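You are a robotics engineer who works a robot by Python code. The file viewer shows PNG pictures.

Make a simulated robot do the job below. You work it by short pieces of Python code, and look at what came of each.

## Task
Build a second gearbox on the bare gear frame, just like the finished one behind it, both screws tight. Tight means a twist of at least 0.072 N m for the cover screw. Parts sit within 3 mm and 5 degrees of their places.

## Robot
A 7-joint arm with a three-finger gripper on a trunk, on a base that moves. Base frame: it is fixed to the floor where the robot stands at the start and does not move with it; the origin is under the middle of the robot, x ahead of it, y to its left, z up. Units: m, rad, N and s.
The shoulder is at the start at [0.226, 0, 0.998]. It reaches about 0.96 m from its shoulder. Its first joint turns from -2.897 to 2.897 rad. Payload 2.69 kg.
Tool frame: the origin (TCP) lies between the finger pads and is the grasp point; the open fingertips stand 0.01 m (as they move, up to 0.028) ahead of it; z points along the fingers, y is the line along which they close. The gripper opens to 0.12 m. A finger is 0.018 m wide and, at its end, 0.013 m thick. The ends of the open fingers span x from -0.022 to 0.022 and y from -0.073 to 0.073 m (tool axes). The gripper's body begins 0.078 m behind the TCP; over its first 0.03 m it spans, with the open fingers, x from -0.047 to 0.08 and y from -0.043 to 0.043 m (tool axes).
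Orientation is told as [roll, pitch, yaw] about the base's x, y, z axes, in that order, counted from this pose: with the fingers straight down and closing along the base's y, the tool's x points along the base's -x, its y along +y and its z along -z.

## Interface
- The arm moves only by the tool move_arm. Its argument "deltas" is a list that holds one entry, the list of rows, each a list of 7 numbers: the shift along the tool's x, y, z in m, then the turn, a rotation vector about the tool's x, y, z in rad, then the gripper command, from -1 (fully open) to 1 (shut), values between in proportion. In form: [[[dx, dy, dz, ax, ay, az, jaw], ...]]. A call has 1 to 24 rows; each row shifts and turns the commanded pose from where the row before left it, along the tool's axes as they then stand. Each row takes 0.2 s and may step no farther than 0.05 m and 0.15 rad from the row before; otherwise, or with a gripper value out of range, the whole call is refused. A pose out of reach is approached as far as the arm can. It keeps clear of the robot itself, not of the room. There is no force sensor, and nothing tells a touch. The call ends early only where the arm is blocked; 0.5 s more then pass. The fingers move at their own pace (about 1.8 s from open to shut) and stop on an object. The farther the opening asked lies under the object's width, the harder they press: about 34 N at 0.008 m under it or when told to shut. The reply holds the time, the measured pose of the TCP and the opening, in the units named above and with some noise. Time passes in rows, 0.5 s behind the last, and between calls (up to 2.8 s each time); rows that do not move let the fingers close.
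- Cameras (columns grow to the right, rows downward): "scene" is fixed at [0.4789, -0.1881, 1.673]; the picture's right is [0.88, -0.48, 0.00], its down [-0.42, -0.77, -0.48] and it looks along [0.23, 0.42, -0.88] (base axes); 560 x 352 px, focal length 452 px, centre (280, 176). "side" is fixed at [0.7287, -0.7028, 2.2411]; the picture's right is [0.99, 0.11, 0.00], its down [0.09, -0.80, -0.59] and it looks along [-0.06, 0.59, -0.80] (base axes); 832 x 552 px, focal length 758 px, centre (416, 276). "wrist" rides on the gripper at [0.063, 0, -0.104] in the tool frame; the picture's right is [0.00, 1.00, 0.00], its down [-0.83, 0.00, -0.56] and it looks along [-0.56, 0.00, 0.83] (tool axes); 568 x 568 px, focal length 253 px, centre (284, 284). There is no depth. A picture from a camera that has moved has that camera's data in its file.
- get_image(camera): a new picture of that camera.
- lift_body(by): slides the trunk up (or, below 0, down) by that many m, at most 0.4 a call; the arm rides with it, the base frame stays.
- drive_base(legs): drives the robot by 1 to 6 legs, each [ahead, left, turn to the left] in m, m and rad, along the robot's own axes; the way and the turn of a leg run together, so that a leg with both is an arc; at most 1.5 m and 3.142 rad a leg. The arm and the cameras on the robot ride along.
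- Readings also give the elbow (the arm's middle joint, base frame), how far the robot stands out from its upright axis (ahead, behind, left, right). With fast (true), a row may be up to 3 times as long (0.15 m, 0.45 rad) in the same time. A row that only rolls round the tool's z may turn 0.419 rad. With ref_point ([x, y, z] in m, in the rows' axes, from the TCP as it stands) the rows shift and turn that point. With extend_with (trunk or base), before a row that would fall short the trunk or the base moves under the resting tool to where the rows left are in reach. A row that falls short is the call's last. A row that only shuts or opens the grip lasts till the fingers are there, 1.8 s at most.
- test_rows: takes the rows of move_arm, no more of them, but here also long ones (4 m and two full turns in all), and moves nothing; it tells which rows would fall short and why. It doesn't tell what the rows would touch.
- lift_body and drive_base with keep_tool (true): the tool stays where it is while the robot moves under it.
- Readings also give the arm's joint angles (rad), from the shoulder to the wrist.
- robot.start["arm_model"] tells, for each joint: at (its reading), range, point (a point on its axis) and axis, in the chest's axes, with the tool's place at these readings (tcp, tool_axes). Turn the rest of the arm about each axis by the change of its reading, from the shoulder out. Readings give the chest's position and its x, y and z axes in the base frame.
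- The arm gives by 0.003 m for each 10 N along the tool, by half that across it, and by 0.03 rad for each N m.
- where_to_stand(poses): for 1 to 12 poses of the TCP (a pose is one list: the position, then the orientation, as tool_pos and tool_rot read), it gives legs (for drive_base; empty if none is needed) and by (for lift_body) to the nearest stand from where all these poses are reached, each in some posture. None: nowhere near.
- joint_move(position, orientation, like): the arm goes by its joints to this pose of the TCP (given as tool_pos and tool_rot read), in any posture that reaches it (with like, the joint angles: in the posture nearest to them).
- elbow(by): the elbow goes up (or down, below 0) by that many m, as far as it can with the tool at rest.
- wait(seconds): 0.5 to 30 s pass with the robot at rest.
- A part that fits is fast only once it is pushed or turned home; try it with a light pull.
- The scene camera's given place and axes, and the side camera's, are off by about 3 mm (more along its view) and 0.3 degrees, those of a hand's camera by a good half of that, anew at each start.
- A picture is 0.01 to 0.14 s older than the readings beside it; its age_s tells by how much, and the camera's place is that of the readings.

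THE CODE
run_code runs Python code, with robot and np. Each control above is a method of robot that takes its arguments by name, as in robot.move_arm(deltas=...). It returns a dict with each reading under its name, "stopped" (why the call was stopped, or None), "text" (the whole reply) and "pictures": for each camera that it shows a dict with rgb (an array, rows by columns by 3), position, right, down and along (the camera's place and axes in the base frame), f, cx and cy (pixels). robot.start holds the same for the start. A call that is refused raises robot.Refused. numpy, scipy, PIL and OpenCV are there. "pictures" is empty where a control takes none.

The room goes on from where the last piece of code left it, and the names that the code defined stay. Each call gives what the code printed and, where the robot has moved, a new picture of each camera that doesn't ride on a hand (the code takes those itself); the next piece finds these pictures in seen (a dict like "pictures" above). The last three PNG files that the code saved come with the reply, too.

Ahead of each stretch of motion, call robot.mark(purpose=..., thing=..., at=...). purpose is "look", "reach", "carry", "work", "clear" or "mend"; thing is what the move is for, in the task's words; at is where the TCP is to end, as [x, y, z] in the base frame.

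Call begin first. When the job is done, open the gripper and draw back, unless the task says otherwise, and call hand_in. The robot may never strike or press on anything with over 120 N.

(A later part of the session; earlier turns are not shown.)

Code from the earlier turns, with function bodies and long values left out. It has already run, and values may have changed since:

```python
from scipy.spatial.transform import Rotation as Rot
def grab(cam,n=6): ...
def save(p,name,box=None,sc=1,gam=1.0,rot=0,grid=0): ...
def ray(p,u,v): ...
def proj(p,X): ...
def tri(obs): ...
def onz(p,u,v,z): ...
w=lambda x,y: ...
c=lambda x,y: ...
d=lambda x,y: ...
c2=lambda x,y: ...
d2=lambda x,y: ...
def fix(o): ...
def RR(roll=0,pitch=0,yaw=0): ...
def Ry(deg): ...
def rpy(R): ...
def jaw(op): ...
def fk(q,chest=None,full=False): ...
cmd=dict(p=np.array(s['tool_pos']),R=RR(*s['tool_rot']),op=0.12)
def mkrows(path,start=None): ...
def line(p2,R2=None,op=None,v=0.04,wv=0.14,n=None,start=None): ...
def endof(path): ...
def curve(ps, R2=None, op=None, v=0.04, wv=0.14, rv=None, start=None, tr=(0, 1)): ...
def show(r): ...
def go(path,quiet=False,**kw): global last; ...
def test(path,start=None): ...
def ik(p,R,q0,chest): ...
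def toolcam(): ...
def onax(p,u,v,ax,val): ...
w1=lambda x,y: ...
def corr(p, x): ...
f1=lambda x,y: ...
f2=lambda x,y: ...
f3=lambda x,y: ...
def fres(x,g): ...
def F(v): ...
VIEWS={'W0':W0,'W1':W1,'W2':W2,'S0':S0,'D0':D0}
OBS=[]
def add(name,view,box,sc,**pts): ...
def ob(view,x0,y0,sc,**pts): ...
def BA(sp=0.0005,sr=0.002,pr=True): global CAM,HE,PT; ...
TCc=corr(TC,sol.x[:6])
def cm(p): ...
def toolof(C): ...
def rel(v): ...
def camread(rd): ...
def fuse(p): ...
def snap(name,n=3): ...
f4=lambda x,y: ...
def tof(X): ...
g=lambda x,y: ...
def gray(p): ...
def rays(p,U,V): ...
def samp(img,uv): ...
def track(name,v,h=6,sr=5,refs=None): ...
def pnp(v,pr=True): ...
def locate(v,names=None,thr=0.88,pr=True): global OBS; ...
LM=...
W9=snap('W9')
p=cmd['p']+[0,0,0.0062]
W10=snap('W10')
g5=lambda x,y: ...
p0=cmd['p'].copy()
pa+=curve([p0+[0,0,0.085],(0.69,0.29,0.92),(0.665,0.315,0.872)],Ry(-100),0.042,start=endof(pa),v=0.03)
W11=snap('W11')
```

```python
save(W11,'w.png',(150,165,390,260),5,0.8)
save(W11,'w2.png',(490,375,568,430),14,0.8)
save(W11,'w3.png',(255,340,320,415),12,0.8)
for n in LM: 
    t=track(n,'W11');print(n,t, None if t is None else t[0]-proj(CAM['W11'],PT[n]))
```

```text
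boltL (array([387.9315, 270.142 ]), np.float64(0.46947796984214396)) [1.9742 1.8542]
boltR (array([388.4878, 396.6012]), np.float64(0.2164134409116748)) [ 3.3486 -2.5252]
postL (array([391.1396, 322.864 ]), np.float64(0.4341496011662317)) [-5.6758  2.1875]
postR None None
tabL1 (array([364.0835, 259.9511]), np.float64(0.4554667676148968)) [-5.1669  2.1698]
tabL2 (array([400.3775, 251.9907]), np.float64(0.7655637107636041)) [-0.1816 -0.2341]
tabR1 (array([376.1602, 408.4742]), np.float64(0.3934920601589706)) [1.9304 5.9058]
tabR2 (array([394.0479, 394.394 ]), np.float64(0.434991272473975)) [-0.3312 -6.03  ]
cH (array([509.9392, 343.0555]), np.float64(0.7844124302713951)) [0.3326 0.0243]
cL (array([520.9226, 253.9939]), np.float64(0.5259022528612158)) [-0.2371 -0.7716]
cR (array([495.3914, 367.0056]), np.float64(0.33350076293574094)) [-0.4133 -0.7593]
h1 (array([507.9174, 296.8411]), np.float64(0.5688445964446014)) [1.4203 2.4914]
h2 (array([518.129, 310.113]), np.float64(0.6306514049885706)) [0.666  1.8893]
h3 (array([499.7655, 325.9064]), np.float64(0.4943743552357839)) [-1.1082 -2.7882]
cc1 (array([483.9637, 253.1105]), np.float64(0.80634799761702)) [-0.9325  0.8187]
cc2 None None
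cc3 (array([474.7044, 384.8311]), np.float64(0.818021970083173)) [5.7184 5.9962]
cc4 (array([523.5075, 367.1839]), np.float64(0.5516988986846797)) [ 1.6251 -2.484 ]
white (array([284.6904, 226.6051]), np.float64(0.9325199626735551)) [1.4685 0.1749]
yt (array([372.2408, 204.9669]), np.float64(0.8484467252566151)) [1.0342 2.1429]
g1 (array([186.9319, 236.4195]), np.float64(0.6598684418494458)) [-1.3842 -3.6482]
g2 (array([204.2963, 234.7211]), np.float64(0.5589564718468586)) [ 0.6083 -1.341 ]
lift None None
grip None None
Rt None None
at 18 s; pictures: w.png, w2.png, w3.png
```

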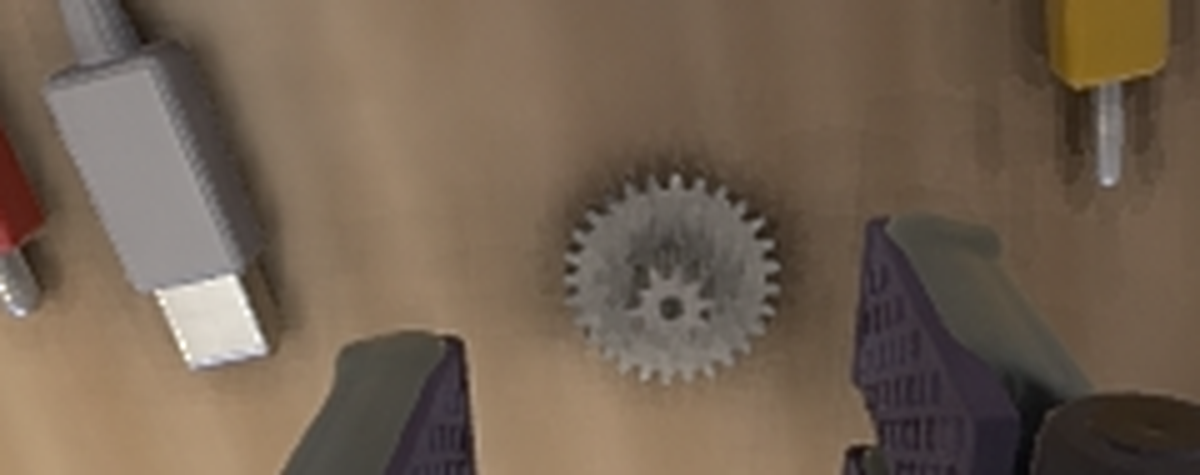

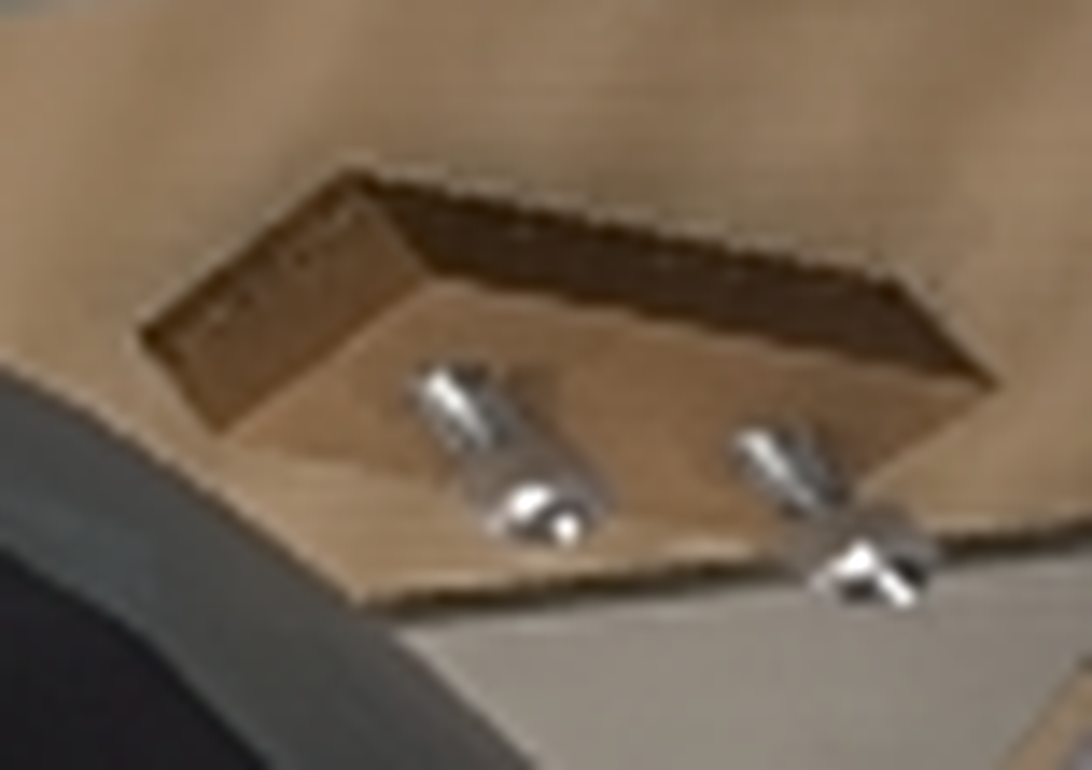

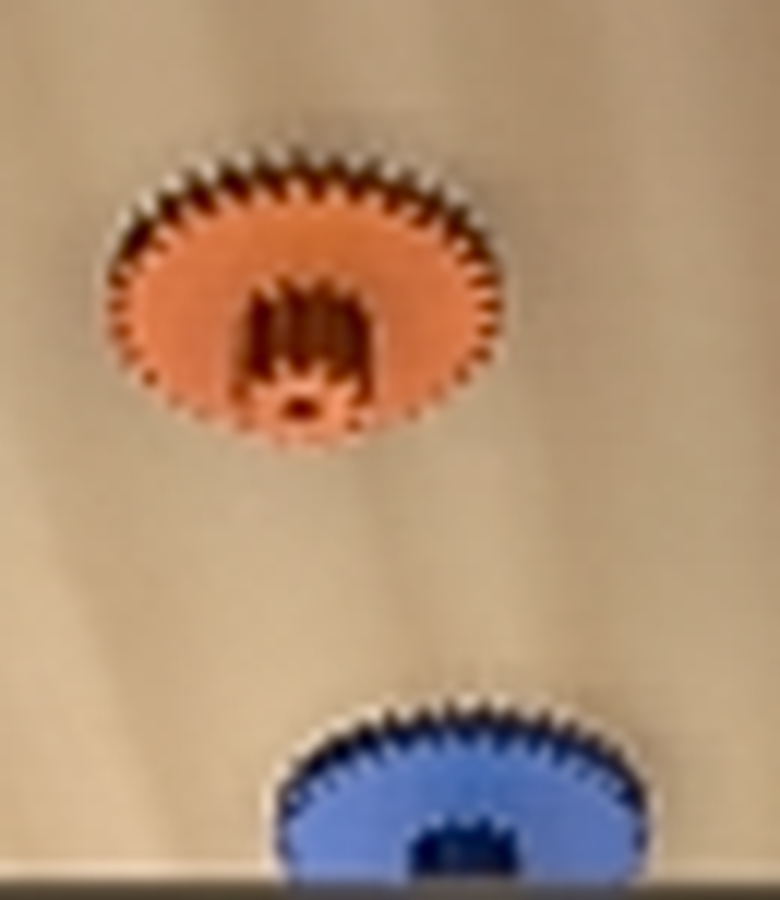

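```python
ob('W11',150,165,5,white=(672,307),g1=(190,370),g2=(270,354),yt=(1108,185))
ob('W11',255,340,12,orange=(300,407))
ob('W11',490,375,14,s1=(550,515),s2=(872,575),bk1=(425,280),bk2=(1000,384),bk3=(222,436))
for n in ['cH','cc1']: OBS.append((n,'W11',*track(n,'W11')[0]))
ob('S0',265,100,7,s1=(916,660),s2=(1021,657),bk1=(862,645),bk2=(1043,636),bk3=(873,714))
ob('W1',120,230,8,s1=(120,752),s2=(103,833),bk1=(204,712),bk2=(163,846))
BA(sp=0.0007,sr=0.0015)
for k in ['white','orange','s1','s2','bk1','bk2','bk3']: print(k,PT[k])
C=CAM['W11'];p,R=toolof(C);print(p,p-cmd['p'])
g=lambda x,y:(150+x/5,165+y/5)
hw=onz(C,*g(672,307),PT['white'][2]);print(hw)
for zz in (0.805,0.806,0.807,0.808):
    pp=np.array([onz(C,*g(*a),zz) for a in [(565,288),(781,267),(677,173),(666,385)]]);print(zz,np.linalg.norm(pp[:,:2]-hw[:2],axis=1))
print('block bottom',[tof(onz(C,490+x/14,375+y/14,zz)) for x,y in [(350,170)] for zz in (0.800,0.802,0.804)],tof(PT['bk1']))
```

```text
HE [ 1.5505  1.0605  0.8358  1.5606  0.7883 -3.3455] [0.5141 1.1295 1.4484 1.1659 1.4875 1.9164]
W0 [ 0.5  0.1 -0.3  0.2  0.5  0.5] rms 0.31 [('g1', [1.0, -0.6])]
W1 [ 0.1  0.  -0.1  0.  -0.1  1. ] rms 0.33 [('wend', [0.0, 1.0]), ('bk1', [-1.2, -0.2])]
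W2 [-0.2  0.5 -0.2 -0.1 -0.1 -0. ] rms 0.23 [('gb', [0.2, 0.9])]
S0 [-0.8 -1.1  0.1 -4.7 -0.2  1.8] rms 0.29 [('cc1', [-0.7, 0.8]), ('white', [0.1, -1.1])]
D0 [ 0.9 -1.2  0.7  3.2  0.5  1.5] rms 0.2 []
W3 [-0.   0.1  0.6 -1.5 -0.  -1.1] rms 0.2 []
W5 [ 0.1 -0.  -0.3 -0.8  0.8 -1.1] rms 0.18 []
W6 [-0.2 -0.   0.3  0.4 -0.8 -0.2] rms 0.15 []
W7 [ 0.2 -0.2  0.   0.1 -0.3  1.1] rms 0.08 []
W8 [-0.3 -0.1  0.1  1.  -0.6  1. ] rms 0.1 []
W9 [ 0.3 -0.2 -0.2  0.6  0.5 -0.7] rms 0.06 []
W10 [ 0.  -0.2  0.5 -0.6  0.  -1. ] rms 0.09 []
W11 [-0.4  0.3 -0.2  0.9  0.4 -0.4] rms 0.31 [('cc1', [1.0, -0.7])]
white [0.6646 0.3149 0.8153]
orange [0.6346 0.1647 0.8149]
s1 [0.8932 0.0648 0.8227]
s2 [0.9219 0.0507 0.8225]
bk1 [0.8872 0.0808 0.8118]
bk2 [0.9381 0.0565 0.8115]
bk3 [0.8778 0.0602 0.812 ]
[0.6632 0.3147 0.8733] [-0.0018 -0.0003  0.0013]
[0.6646 0.315  0.8153]
0.805 [0.0149 0.0151 0.0146 0.0158]
0.806 [0.0148 0.0151 0.0149 0.0153]
0.807 [0.0147 0.0151 0.0151 0.0149]
0.808 [0.0146 0.015  0.0154 0.0144]
block bottom [array([ 150.97, -109.28,   -2.  ]), array([ 148.66, -105.76,    0.  ]), array([ 146.35, -102.24,    2.  ])] [ 147.09 -104.65    9.84]
at 18 s; pictures: none, as the robot has not moved
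```

```python
pt=cmd['p']+(hw-p);pt[2]=0.8285
pa=line(pt+[0,0,0.008],op=0.038,v=0.018);pa+=line(pt,start=endof(pa),n=2)
r=go(pa)
W12=snap('W12');LM2=LM+['orange','bk1','bk2'];locate('W12',LM2,0.85);save(W12,'w.png',(205,190,365,330),7,0.7)
```

```text
t 19.1 pos [0.6662 0.3146 0.8284] rot [  0.11  -0.06 -99.81] op 0.0379 stop None
  err mm [-0.2 -0.7 -0.1] deg [-0.08 -0.1   0.19] q [0.829, 1.702, -1.433, 2.307, -1.384, 1.585, 0.091] chest [0.2355, 0.197, 1.0002]
W12 n 4 [-0.6 -0.  -0.5  0.1  2.3  0.3] {'cc1': 0.1, 'white': 0.45, 'g1': 0.08, 'g2': 0.42}
  TCP in frame [-63.3  139.49  29.03] [  0.17  -0.14 -99.96] off cmd [-0.65 -0.34  2.53] dropped ['yt']
at 19 s; pictures: scene, side, w.png
```

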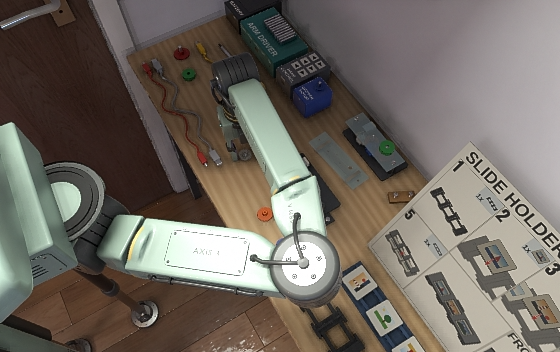

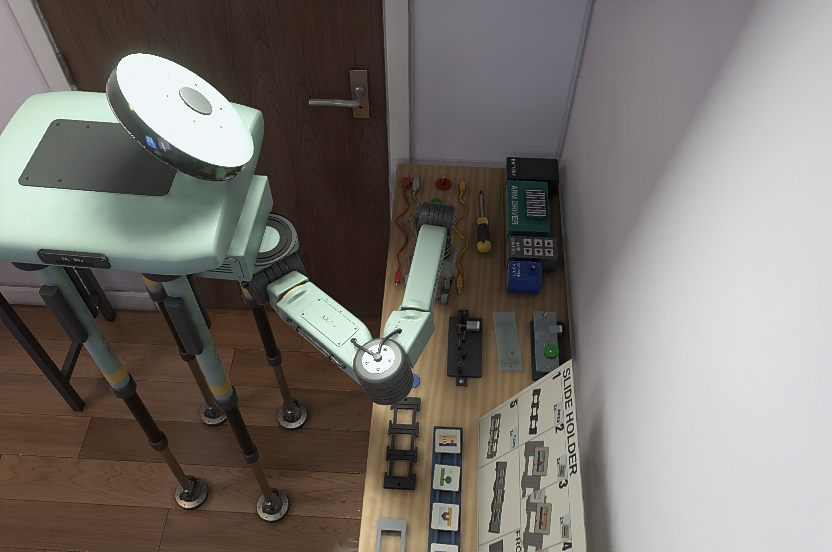

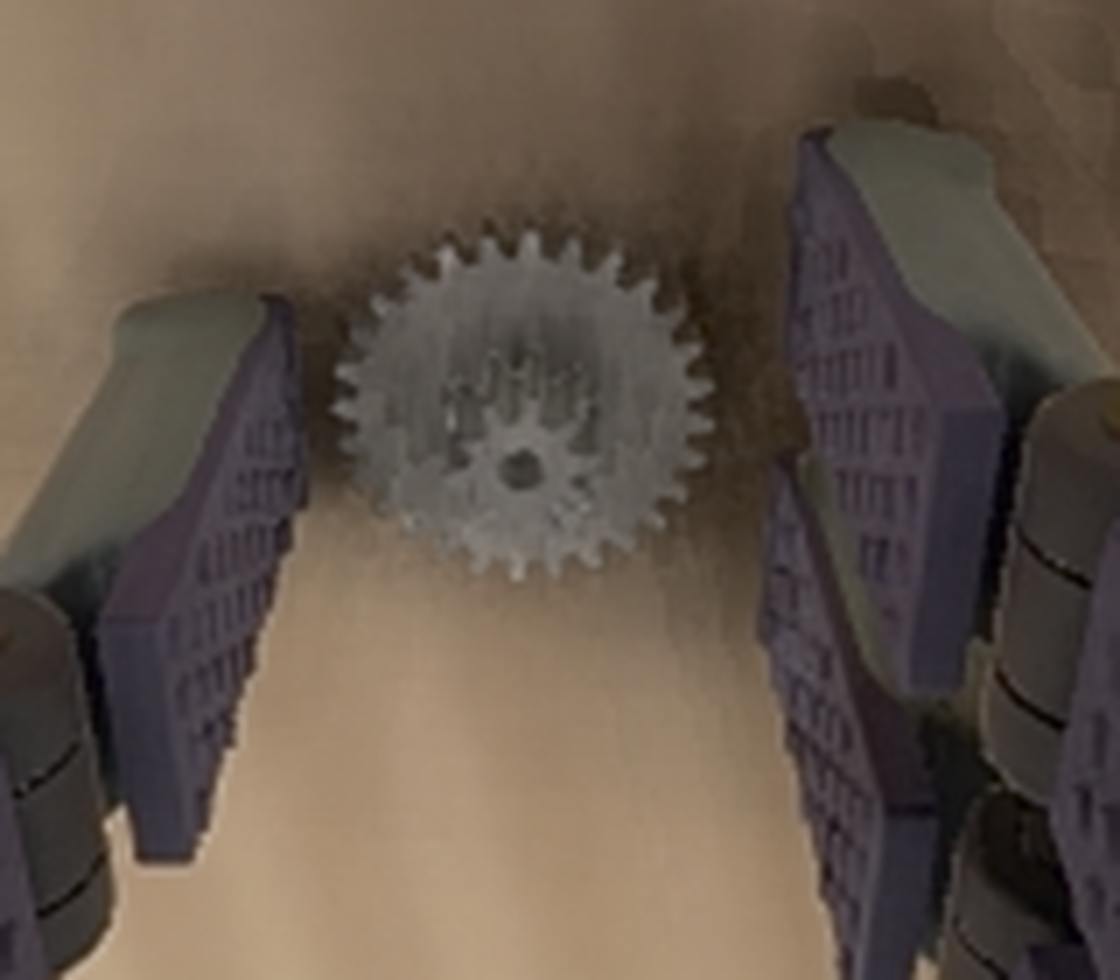

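```python
r=go([(cmd['p'].copy(),cmd['R'],0.023)])
W13=snap('W13');save(W13,'w.png',(205,190,365,330),7,0.7)
if r['opening']>0.0255:
    robot.mark(purpose='carry',thing='white gear',at=[0.731,0.208,0.852])
    p0=cmd['p'].copy()
    r=go(curve([p0+[0,0,0.08],(0.70,0.26,0.915),(0.7315,0.2083,0.905)],Ry(-75),v=0.03,tr=(0.15,1)))
    W14=snap('W14');locate('W14',LM2[:18]+['orange']);save(W14,'w2.png',None,2,0.7);save(W14,'w3.png',(205,170,365,330),7,0.7)
```

```text
t 19.8 pos [0.6662 0.3146 0.8284] rot [  0.11  -0.06 -99.81] op 0.0259 stop None
  err mm [-0.2 -0.7 -0.1] deg [-0.08 -0.1   0.19] q [0.829, 1.702, -1.433, 2.307, -1.382, 1.585, 0.091] chest [0.2355, 0.1971, 1.0001]
t 21.5 pos [0.7317 0.2086 0.9037] rot [  0.     0.11 -75.06] op 0.0259 stop None
  err mm [ 0.2  0.3 -1.3] deg [ 0.11  0.03 -0.06] q [1.063, 1.784, -1.293, 2.094, -1.244, 1.695, -0.745] chest [0.2362, 0.1985, 0.997]
W14 n 8 [-0.3  0.9 -0.7  0.3 -1.  -2.3] {'postL': 0.54, 'tabL1': 0.41, 'tabL2': 0.51, 'tabR2': 0.16, 'cH': 0.32, 'cc1': 0.6, 'cc2': 0.99, 'orange': 0.11}
  TCP in frame [ -2.84  29.96 104.94] [ -0.15   0.07 -75.21] off cmd [-0.31  0.03  1.94] dropped []
at 21 s; pictures: scene, side, w.png, w2.png, w3.png
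```

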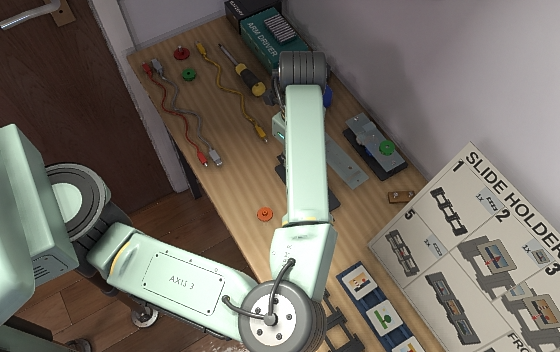

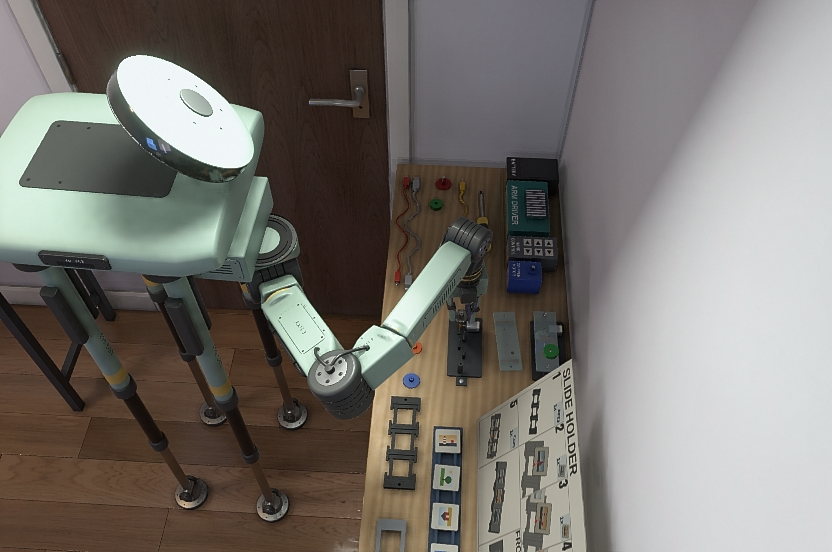

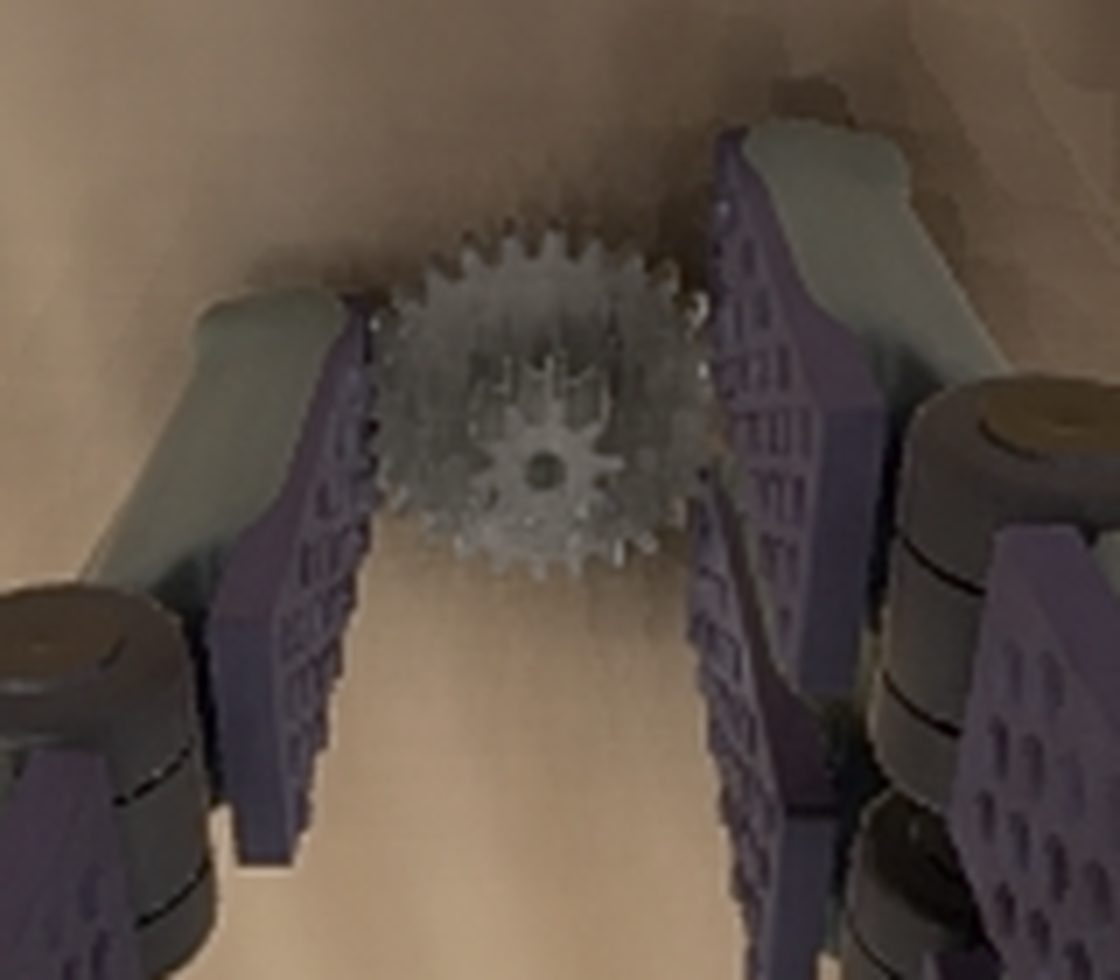

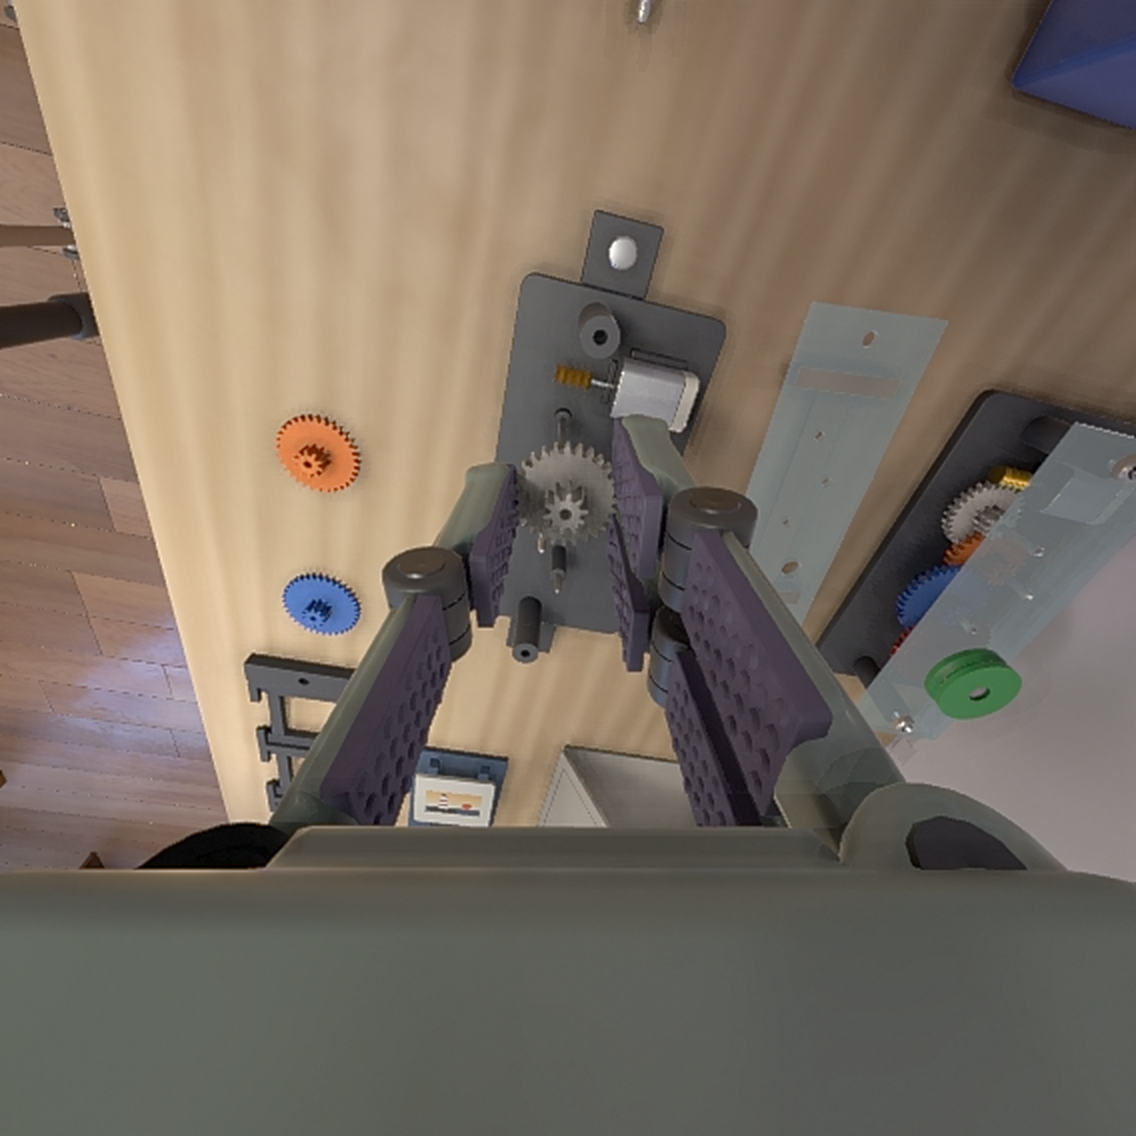

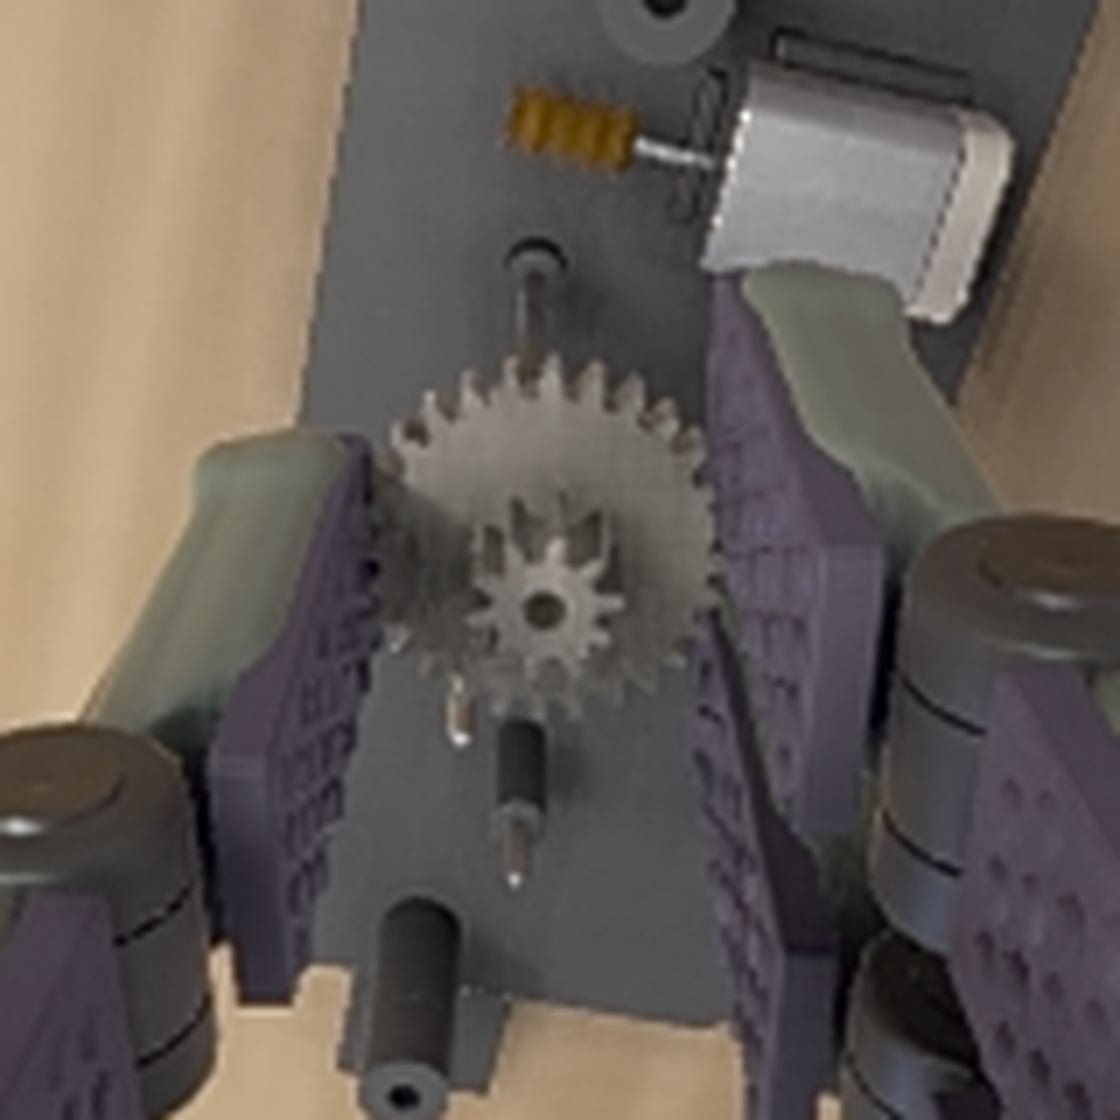

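```python
save(W14,'w.png',(255,95,365,225),9,0.7)
save(W14,'w2.png',(245,255,305,340),13,0.7)
save(W14,'w3.png',(430,205,568,385),6,0.7)
```

```text
at 21 s; pictures: w.png, w2.png, w3.png
```

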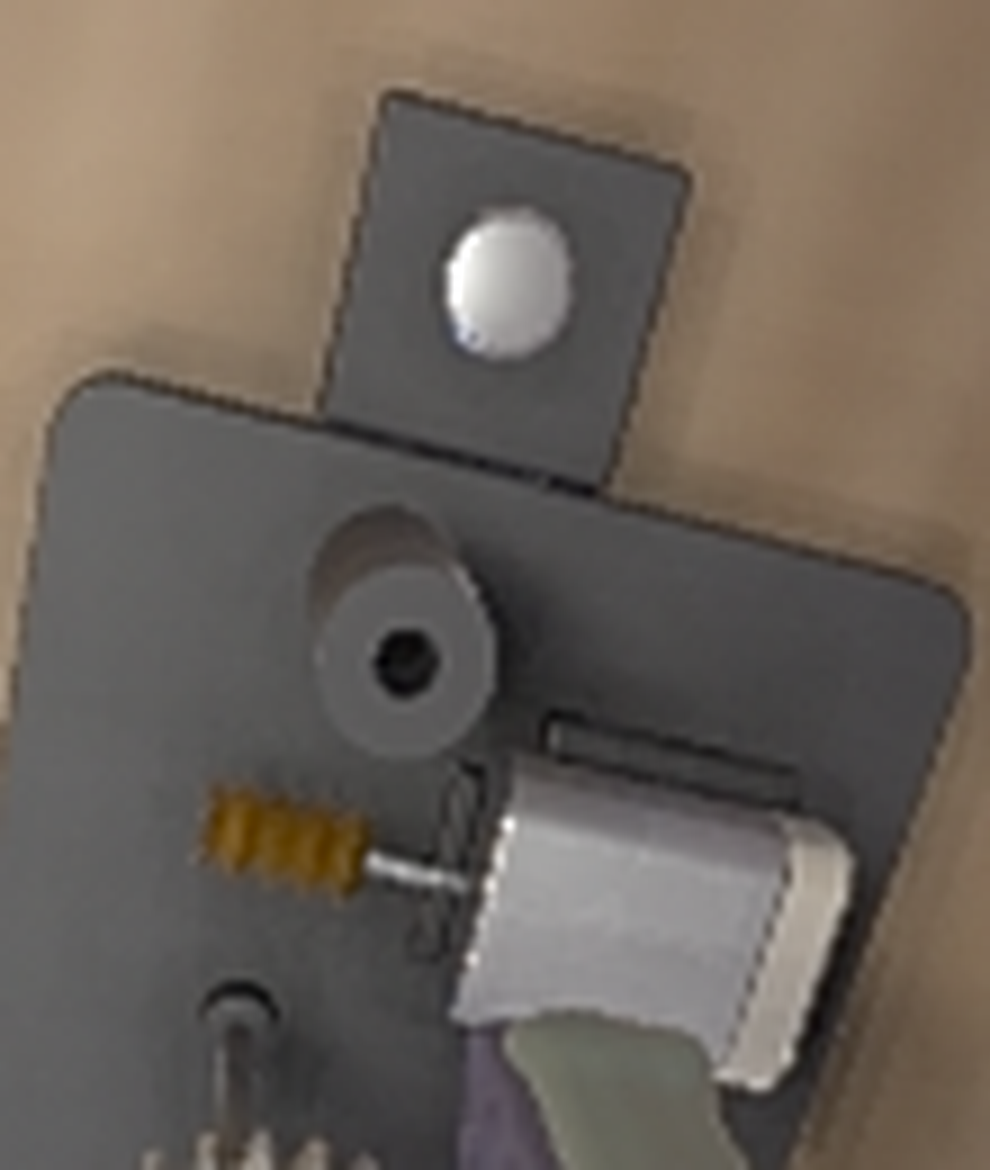

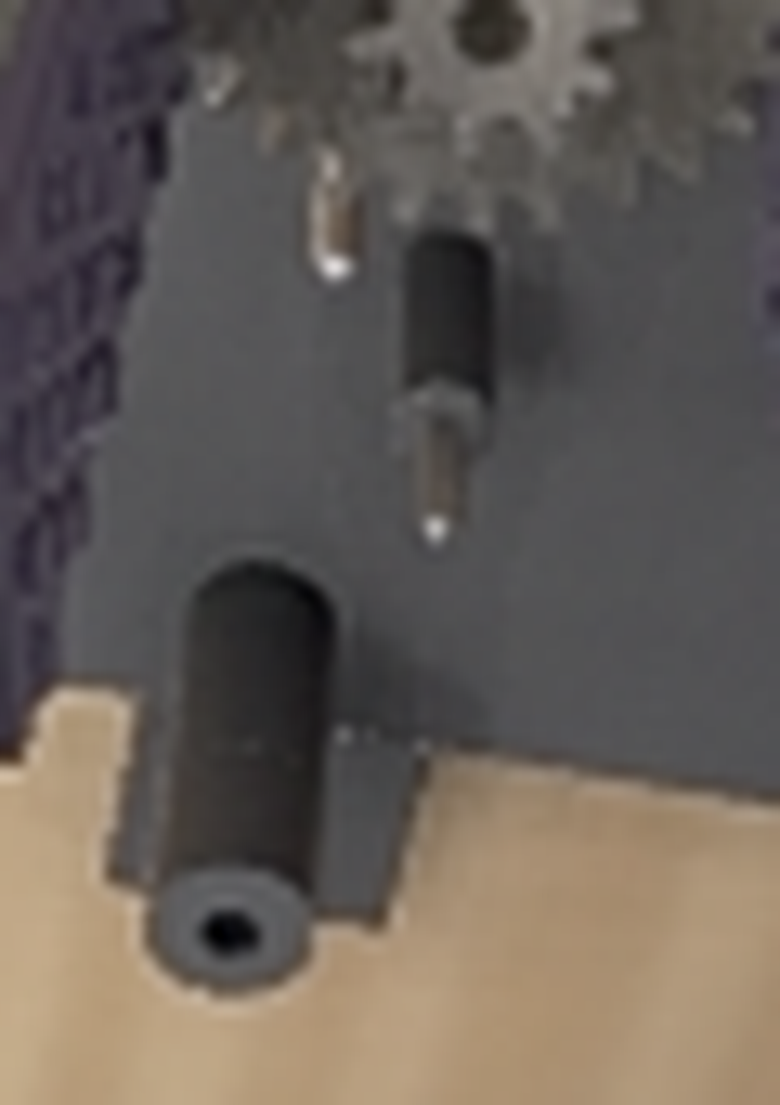

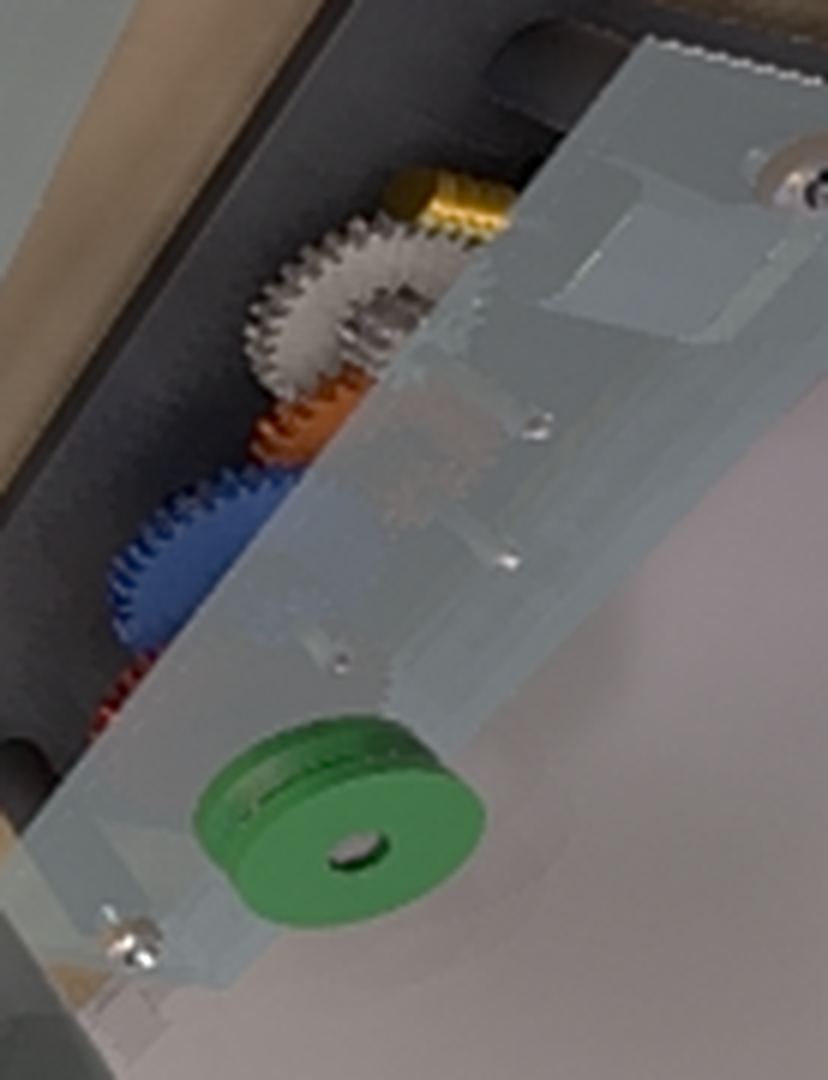

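```python
OBS=[o for o in OBS if not(o[1]=='W14' and o[0] in('postL','cc2','cc1','tabL1','tabL2','tabR2'))]
OBS=[o for o in OBS if not(o[1] in('W11','W12') and o[0]=='cc1') and not(o[1]=='W10' and o[0]=='postL') and not (o[1]=='W8' and o[0]=='cH')]
ob('W14',255,95,9,postL=(407,662),boltL=(509,284),tabL1=(384,93),tabL2=(692,178),mcap=(757,960))
ob('W14',245,255,13,postR=(230,931),pin4=(435,528),pin3=(335,266),tabR1=(107,882),tabR2=(384,929))
ob('W14',430,205,6,mp=(359,851))
ob('W10',185,190,7,postL=(445,906),mcap=(691,381))
ob('W0',210,240,7,pin3=(465,519));ob('S0',265,100,7,pin3=(278,580))
BA(sp=0.0007,sr=0.0015)
FO_=(PT['postL']+PT['postR'])/2;FY=np.arctan2(*((PT['postR']-PT['postL'])*[1,-1,1])[:2]);RF=Rot.from_euler('z',FY).as_matrix();print(np.degrees(FY))
for k in ['postL','postR','pin3','pin4','mcap','mp','tabL1','boltL']: print(k,tof(PT[k]))
# hole pattern of the cover in its own axes
co=(PT['cL']+PT['cR'])/2;cy=PT['cL']-PT['cR'];print('len',np.linalg.norm(cy));cy[2]=0;cy/=np.linalg.norm(cy);cx=np.array([cy[1],-cy[0],0])
for k in ['h1','h2','h3','cH','cc1','cc2','cc3','cc4']: print(k,np.round([(PT[k]-co)@cx*1e3,(PT[k]-co)@cy*1e3,(PT[k][2]-0.802)*1e3],2))
C=CAM['W14']
for zz in (0.807,0.810,0.812,0.814): print('pin1 seat',tof(onz(C,255+240/9,95+1034/9,zz)))
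g=lambda x,y:(205+x/7,170+y/7)
for zt in (0.015,0.016,0.017): print('hole',onax(TCc,*g(545,610),2,zt)*1e3)
p,R=toolof(C);print(tof(p),np.degrees(rpy(R)))
```

```text
HE [ 1.0738  1.361   0.7921  1.7563  1.7741 -3.5842] [0.4235 1.092  1.4538 1.0785 1.3226 1.7464]
W0 [ 0.6 -0.  -0.1  0.   0.6  0.6] rms 0.3 [('g1', [0.9, -0.5])]
W1 [ 0.2 -0.  -0.2  0.1 -0.2  1.1] rms 0.34 [('wend', [0.0, 1.0]), ('bk1', [-1.3, -0.2])]
W2 [-0.1  0.5 -0.3 -0.2  0.  -0. ] rms 0.23 [('gb', [0.2, 0.9])]
S0 [-0.7 -0.   0.6 -3.5 -0.5  1.4] rms 0.28 [('white', [0.1, -1.1])]
D0 [ 0.6 -1.2  0.6  3.3  0.5  0.7] rms 0.22 []
W3 [ 0.1  0.1  0.4 -1.6  0.1 -1. ] rms 0.21 []
W5 [ 0.2 -0.2 -0.3 -0.5  0.8 -1.1] rms 0.17 []
W6 [-0.2  0.1  0.3  0.7 -0.7 -0.2] rms 0.17 []
W7 [ 0.2 -0.2 -0.   0.  -0.1  0.9] rms 0.08 []
W8 [-0.3 -0.2  0.1  0.4 -0.4  0.8] rms 0.07 []
W9 [ 0.3 -0.2 -0.3  0.6  0.7 -0.9] rms 0.06 []
W10 [-0.  -0.2  0.5 -0.7  0.3 -1.1] rms 0.09 []
W11 [-0.2  0.1  0.3  0.7  0.4 -0.2] rms 0.16 []
W12 [-0.2 -0.1  0.2  0.1 -0.1  0.2] rms 0.11 []
W14 [-0.3  0.5 -0.3  0.7 -1.   0.1] rms 0.19 []
2.5704175998570866
postL [ 0.   65.98 40.85]
postR [ -0.   -65.98  40.6 ]
pin3 [-3.54 -9.02 46.19]
pin4 [  7.05 -31.73  38.04]
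mcap [34.8  47.5  20.55]
mp [189.61 -31.53  57.2 ]
tabL1 [-7.68 97.48  3.25]
boltL [ 3.85 87.85  6.64]
len 0.13150704444817193
h1 [-4.04 29.95 10.84]
h2 [ 6.56 11.97 11.17]
h3 [-3.25 -8.82 11.31]
cH [  7.3  -31.61  10.53]
cc1 [-24.38  75.2   10.47]
cc2 [24.09 74.95 11.57]
cc3 [-24.22 -75.73  11.36]
cc4 [ 23.97 -74.93  12.09]
pin1 seat [-3.66 28.16  5.  ]
pin1 seat [-3.83 29.07  8.  ]
pin1 seat [-3.94 29.68 10.  ]
pin1 seat [-4.06 30.29 12.  ]
hole [ 0.3141  0.4587 15.    ]
hole [-0.2073  0.4562 16.    ]
hole [-0.7287  0.4538 17.    ]
[ -3.01  29.53 104.57] [ -0.0389   0.1045 -75.2805]
at 21 s; pictures: none, as the robot has not moved
```

```python
PINS={1:(-4.0,30.0),2:(6.55,12.0),3:(-3.45,-8.95),4:(7.1,-31.7)}
def fromf(x,y,zz): return np.array([FO_[0],FO_[1],0.802])+RF@np.array([x,y,zz])*1e-3
def aim(v,inhand,target):
    # commanded position that puts the tool point inhand on target, by view v
    p,R=toolof(CAM[v]);e=np.asarray(target)-(p+R@np.asarray(inhand));print('  to go mm',np.round(e*1e3,2));return VIEWS[v]['cmd']['p']+e
LM=['boltL','boltR','postL','postR','tabL1','tabL2','tabR1','tabR2','cH','cL','cR','h1','h2','h3','orange','pin4','mcap']
hand=np.array([0.0,0.00046,0.0275])
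r=go(line(aim('W14',hand,fromf(*PINS[1],49.5)),v=0.012))
W15=snap('W15');locate('W15');aim('W15',hand,fromf(*PINS[1],49.5));save(W15,'w.png',(205,130,365,330),6,0.7)
```

```text
to go mm [ -1.42   0.27 -27.57]
t 22.6 pos [0.7304 0.2095 0.8776] rot [  0.11   0.06 -75.34] op 0.0259 stop None
  err mm [0.3 0.9 0.2] deg [ 0.08 -0.1  -0.34] q [1.068, 1.752, -1.347, 2.129, -1.299, 1.66, -0.733] chest [0.2359, 0.1985, 0.9971]
W15 n 10 [-0.7  0.3 -0.2 -0.8  0.7  0.1] {'boltL': 0.7, 'postL': 0.13, 'postR': 0.19, 'tabL1': 0.64, 'tabL2': 0.58, 'tabR1': 0.15, 'tabR2': 0.41, 'cH': 0.28, 'orange': 0.14, 'pin4': 0.06}
  TCP in frame [-4.4  29.71 77.58] [  0.12  -0.09 -75.4 ] off cmd [-0.56 -0.28  2.15] dropped []
  to go mm [-0.13  0.22 -0.58]
at 23 s; pictures: scene, side, w.png
```

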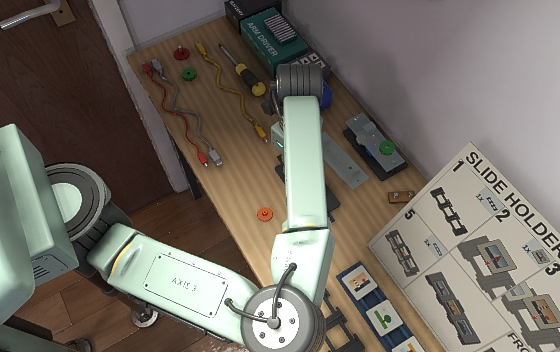

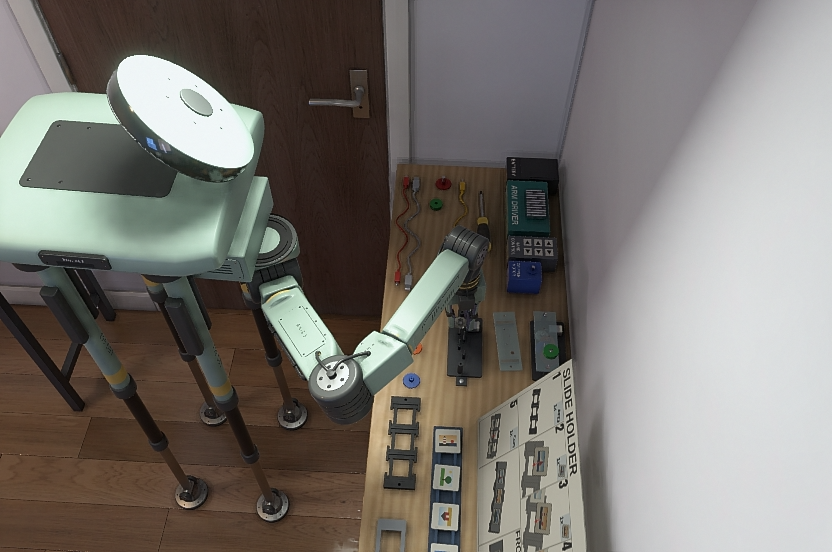

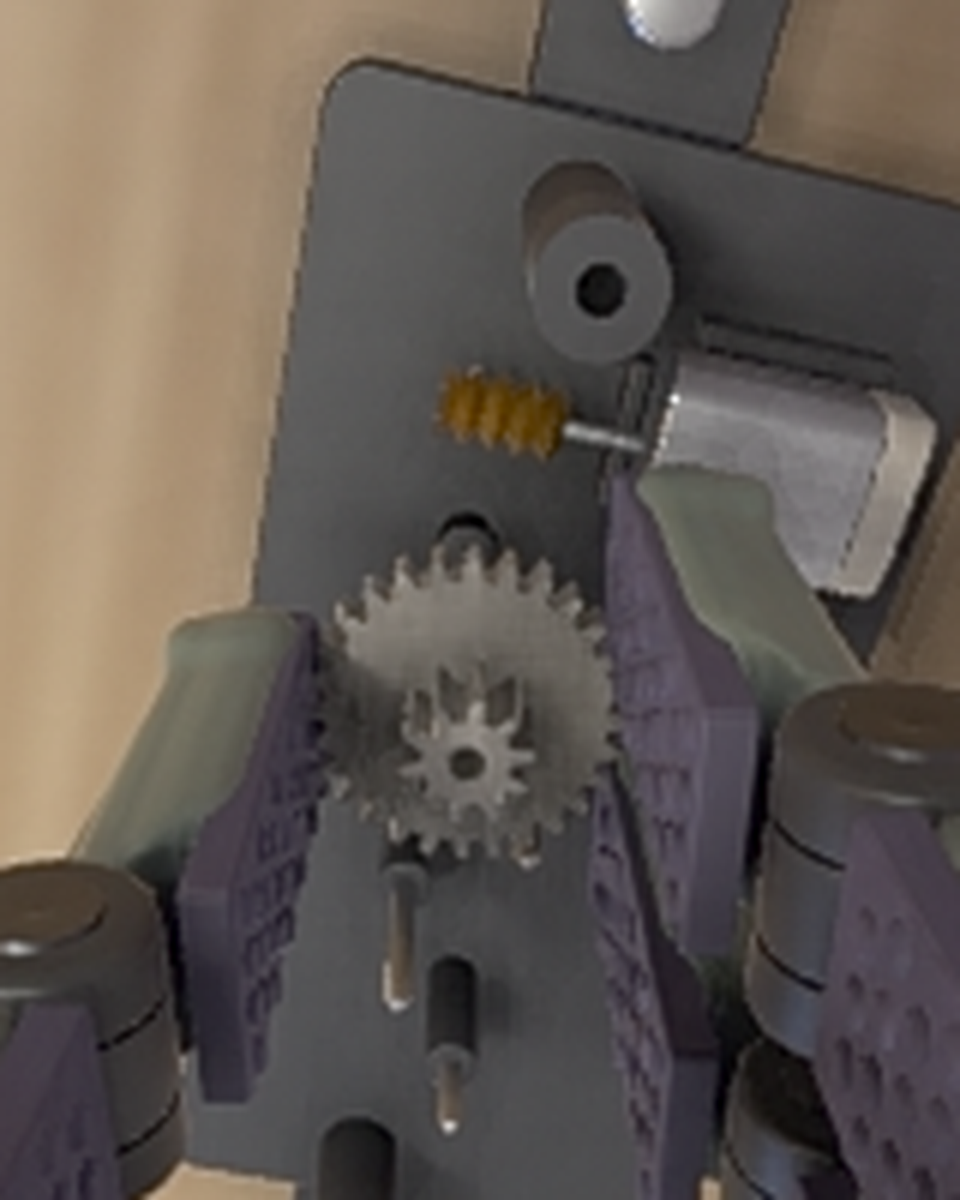

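```python
pt=aim('W15',hand,fromf(*PINS[1],41.5))
pa=line(pt+[0,0,0.0065],n=1);pa+=line(pt,start=endof(pa),n=3)
r=go(pa)
W16=snap('W16');locate('W16');aim('W16',hand,fromf(*PINS[1],41.5));save(W16,'w.png',(205,130,365,330),6,0.7)
```

```text
to go mm [-0.13  0.22 -8.58]
t 23.7 pos [0.7297 0.2074 0.8688] rot [  0.23  -0.06 -75.34] op 0.0259 stop None
  err mm [-0.2 -1.4 -0. ] deg [ 0.   -0.24 -0.34] q [1.068, 1.744, -1.363, 2.138, -1.316, 1.649, -0.728] chest [0.236, 0.1984, 0.9971]
W16 n 10 [-0.7 -0.  -0.5  0.5  0.8 -0.6] {'boltL': 0.95, 'postL': 0.03, 'postR': 0.26, 'tabL1': 0.55, 'tabL2': 0.38, 'tabR1': 0.08, 'tabR2': 0.46, 'cH': 0.32, 'orange': 0.17, 'pin4': 0.11}
  TCP in frame [-4.76 29.8  69.3 ] [  0.19  -0.09 -75.42] off cmd [-0.8  -0.42  2.45] dropped []
  to go mm [ 0.21  0.13 -0.3 ]
at 24 s; pictures: scene, side, w.png
```

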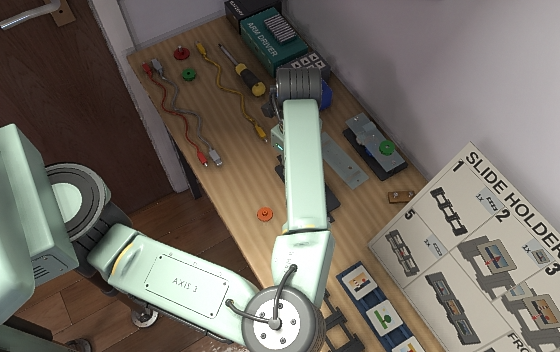

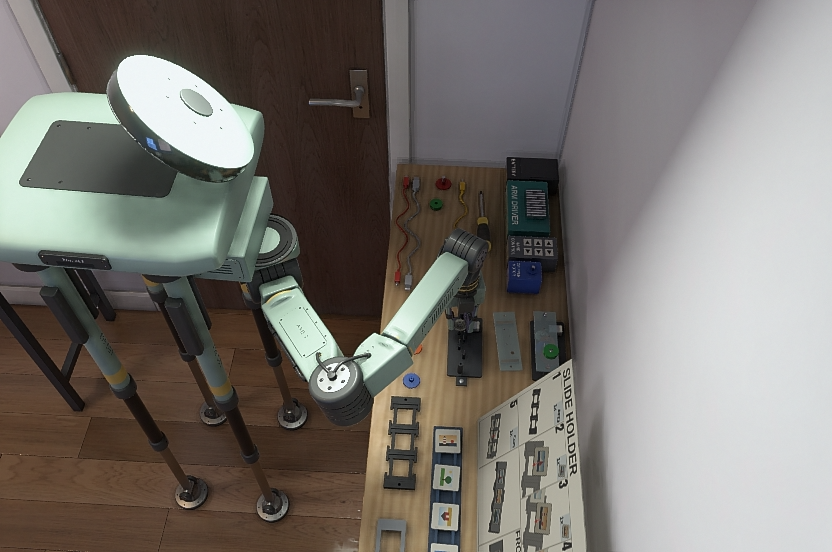

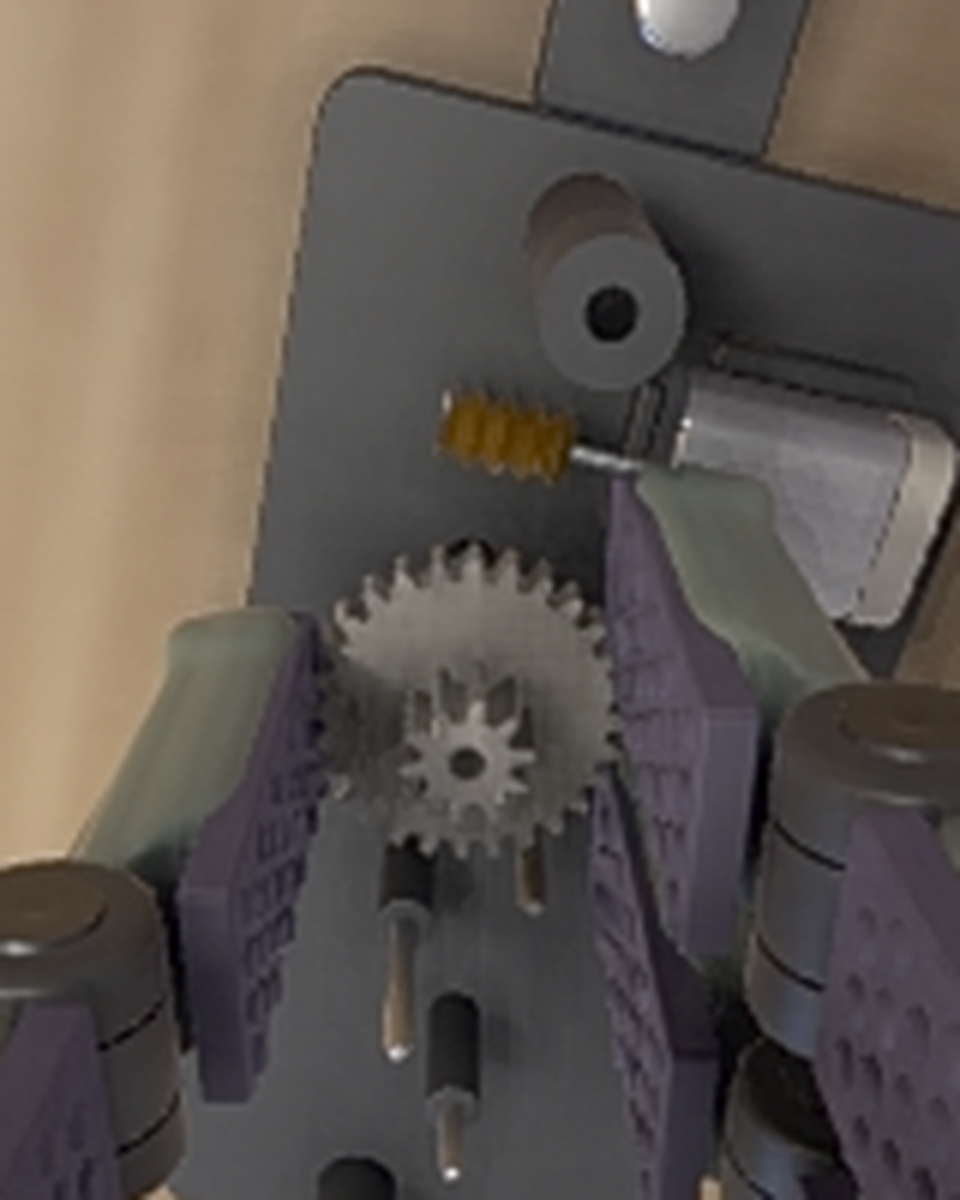

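```python
pt=aim('W16',hand,fromf(*PINS[1],22.8))
pa=line(pt,n=4);pa+=[(pt,cmd['R'],0.023)]
r=go(pa,quiet=True)
robot.mark(purpose='clear',thing='white gear',at=[0.731,0.208,0.90])
r=go([(pt,cmd['R'],0.035)])
W17=snap('W17');locate('W17');save(W17,'w.png',(205,130,365,330),6,0.7)
```

```text
to go mm [  0.21   0.13 -19.  ]
t 25.7 pos [0.7312 0.2095 0.8484] rot [ -0.06  -0.29 -74.66] op 0.0358 stop None
  err mm [ 1.   0.6 -1.4] deg [-0.29 -0.02  0.34] q [1.063, 1.724, -1.405, 2.149, -1.354, 1.627, -0.73] chest [0.236, 0.1985, 0.9971]
W17 n 9 [-0.7  0.4 -0.6  0.7  0.   0.2] {'boltL': 0.94, 'postL': 0.18, 'postR': 0.15, 'tabL1': 0.57, 'tabL2': 0.36, 'tabR1': 0.06, 'tabR2': 0.25, 'orange': 0.19, 'pin4': 0.23}
  TCP in frame [-3.88 31.14 49.77] [ -0.04  -0.26 -74.85] off cmd [-0.19  0.82  1.92] dropped []
at 26 s; pictures: scene, side, w.png
```

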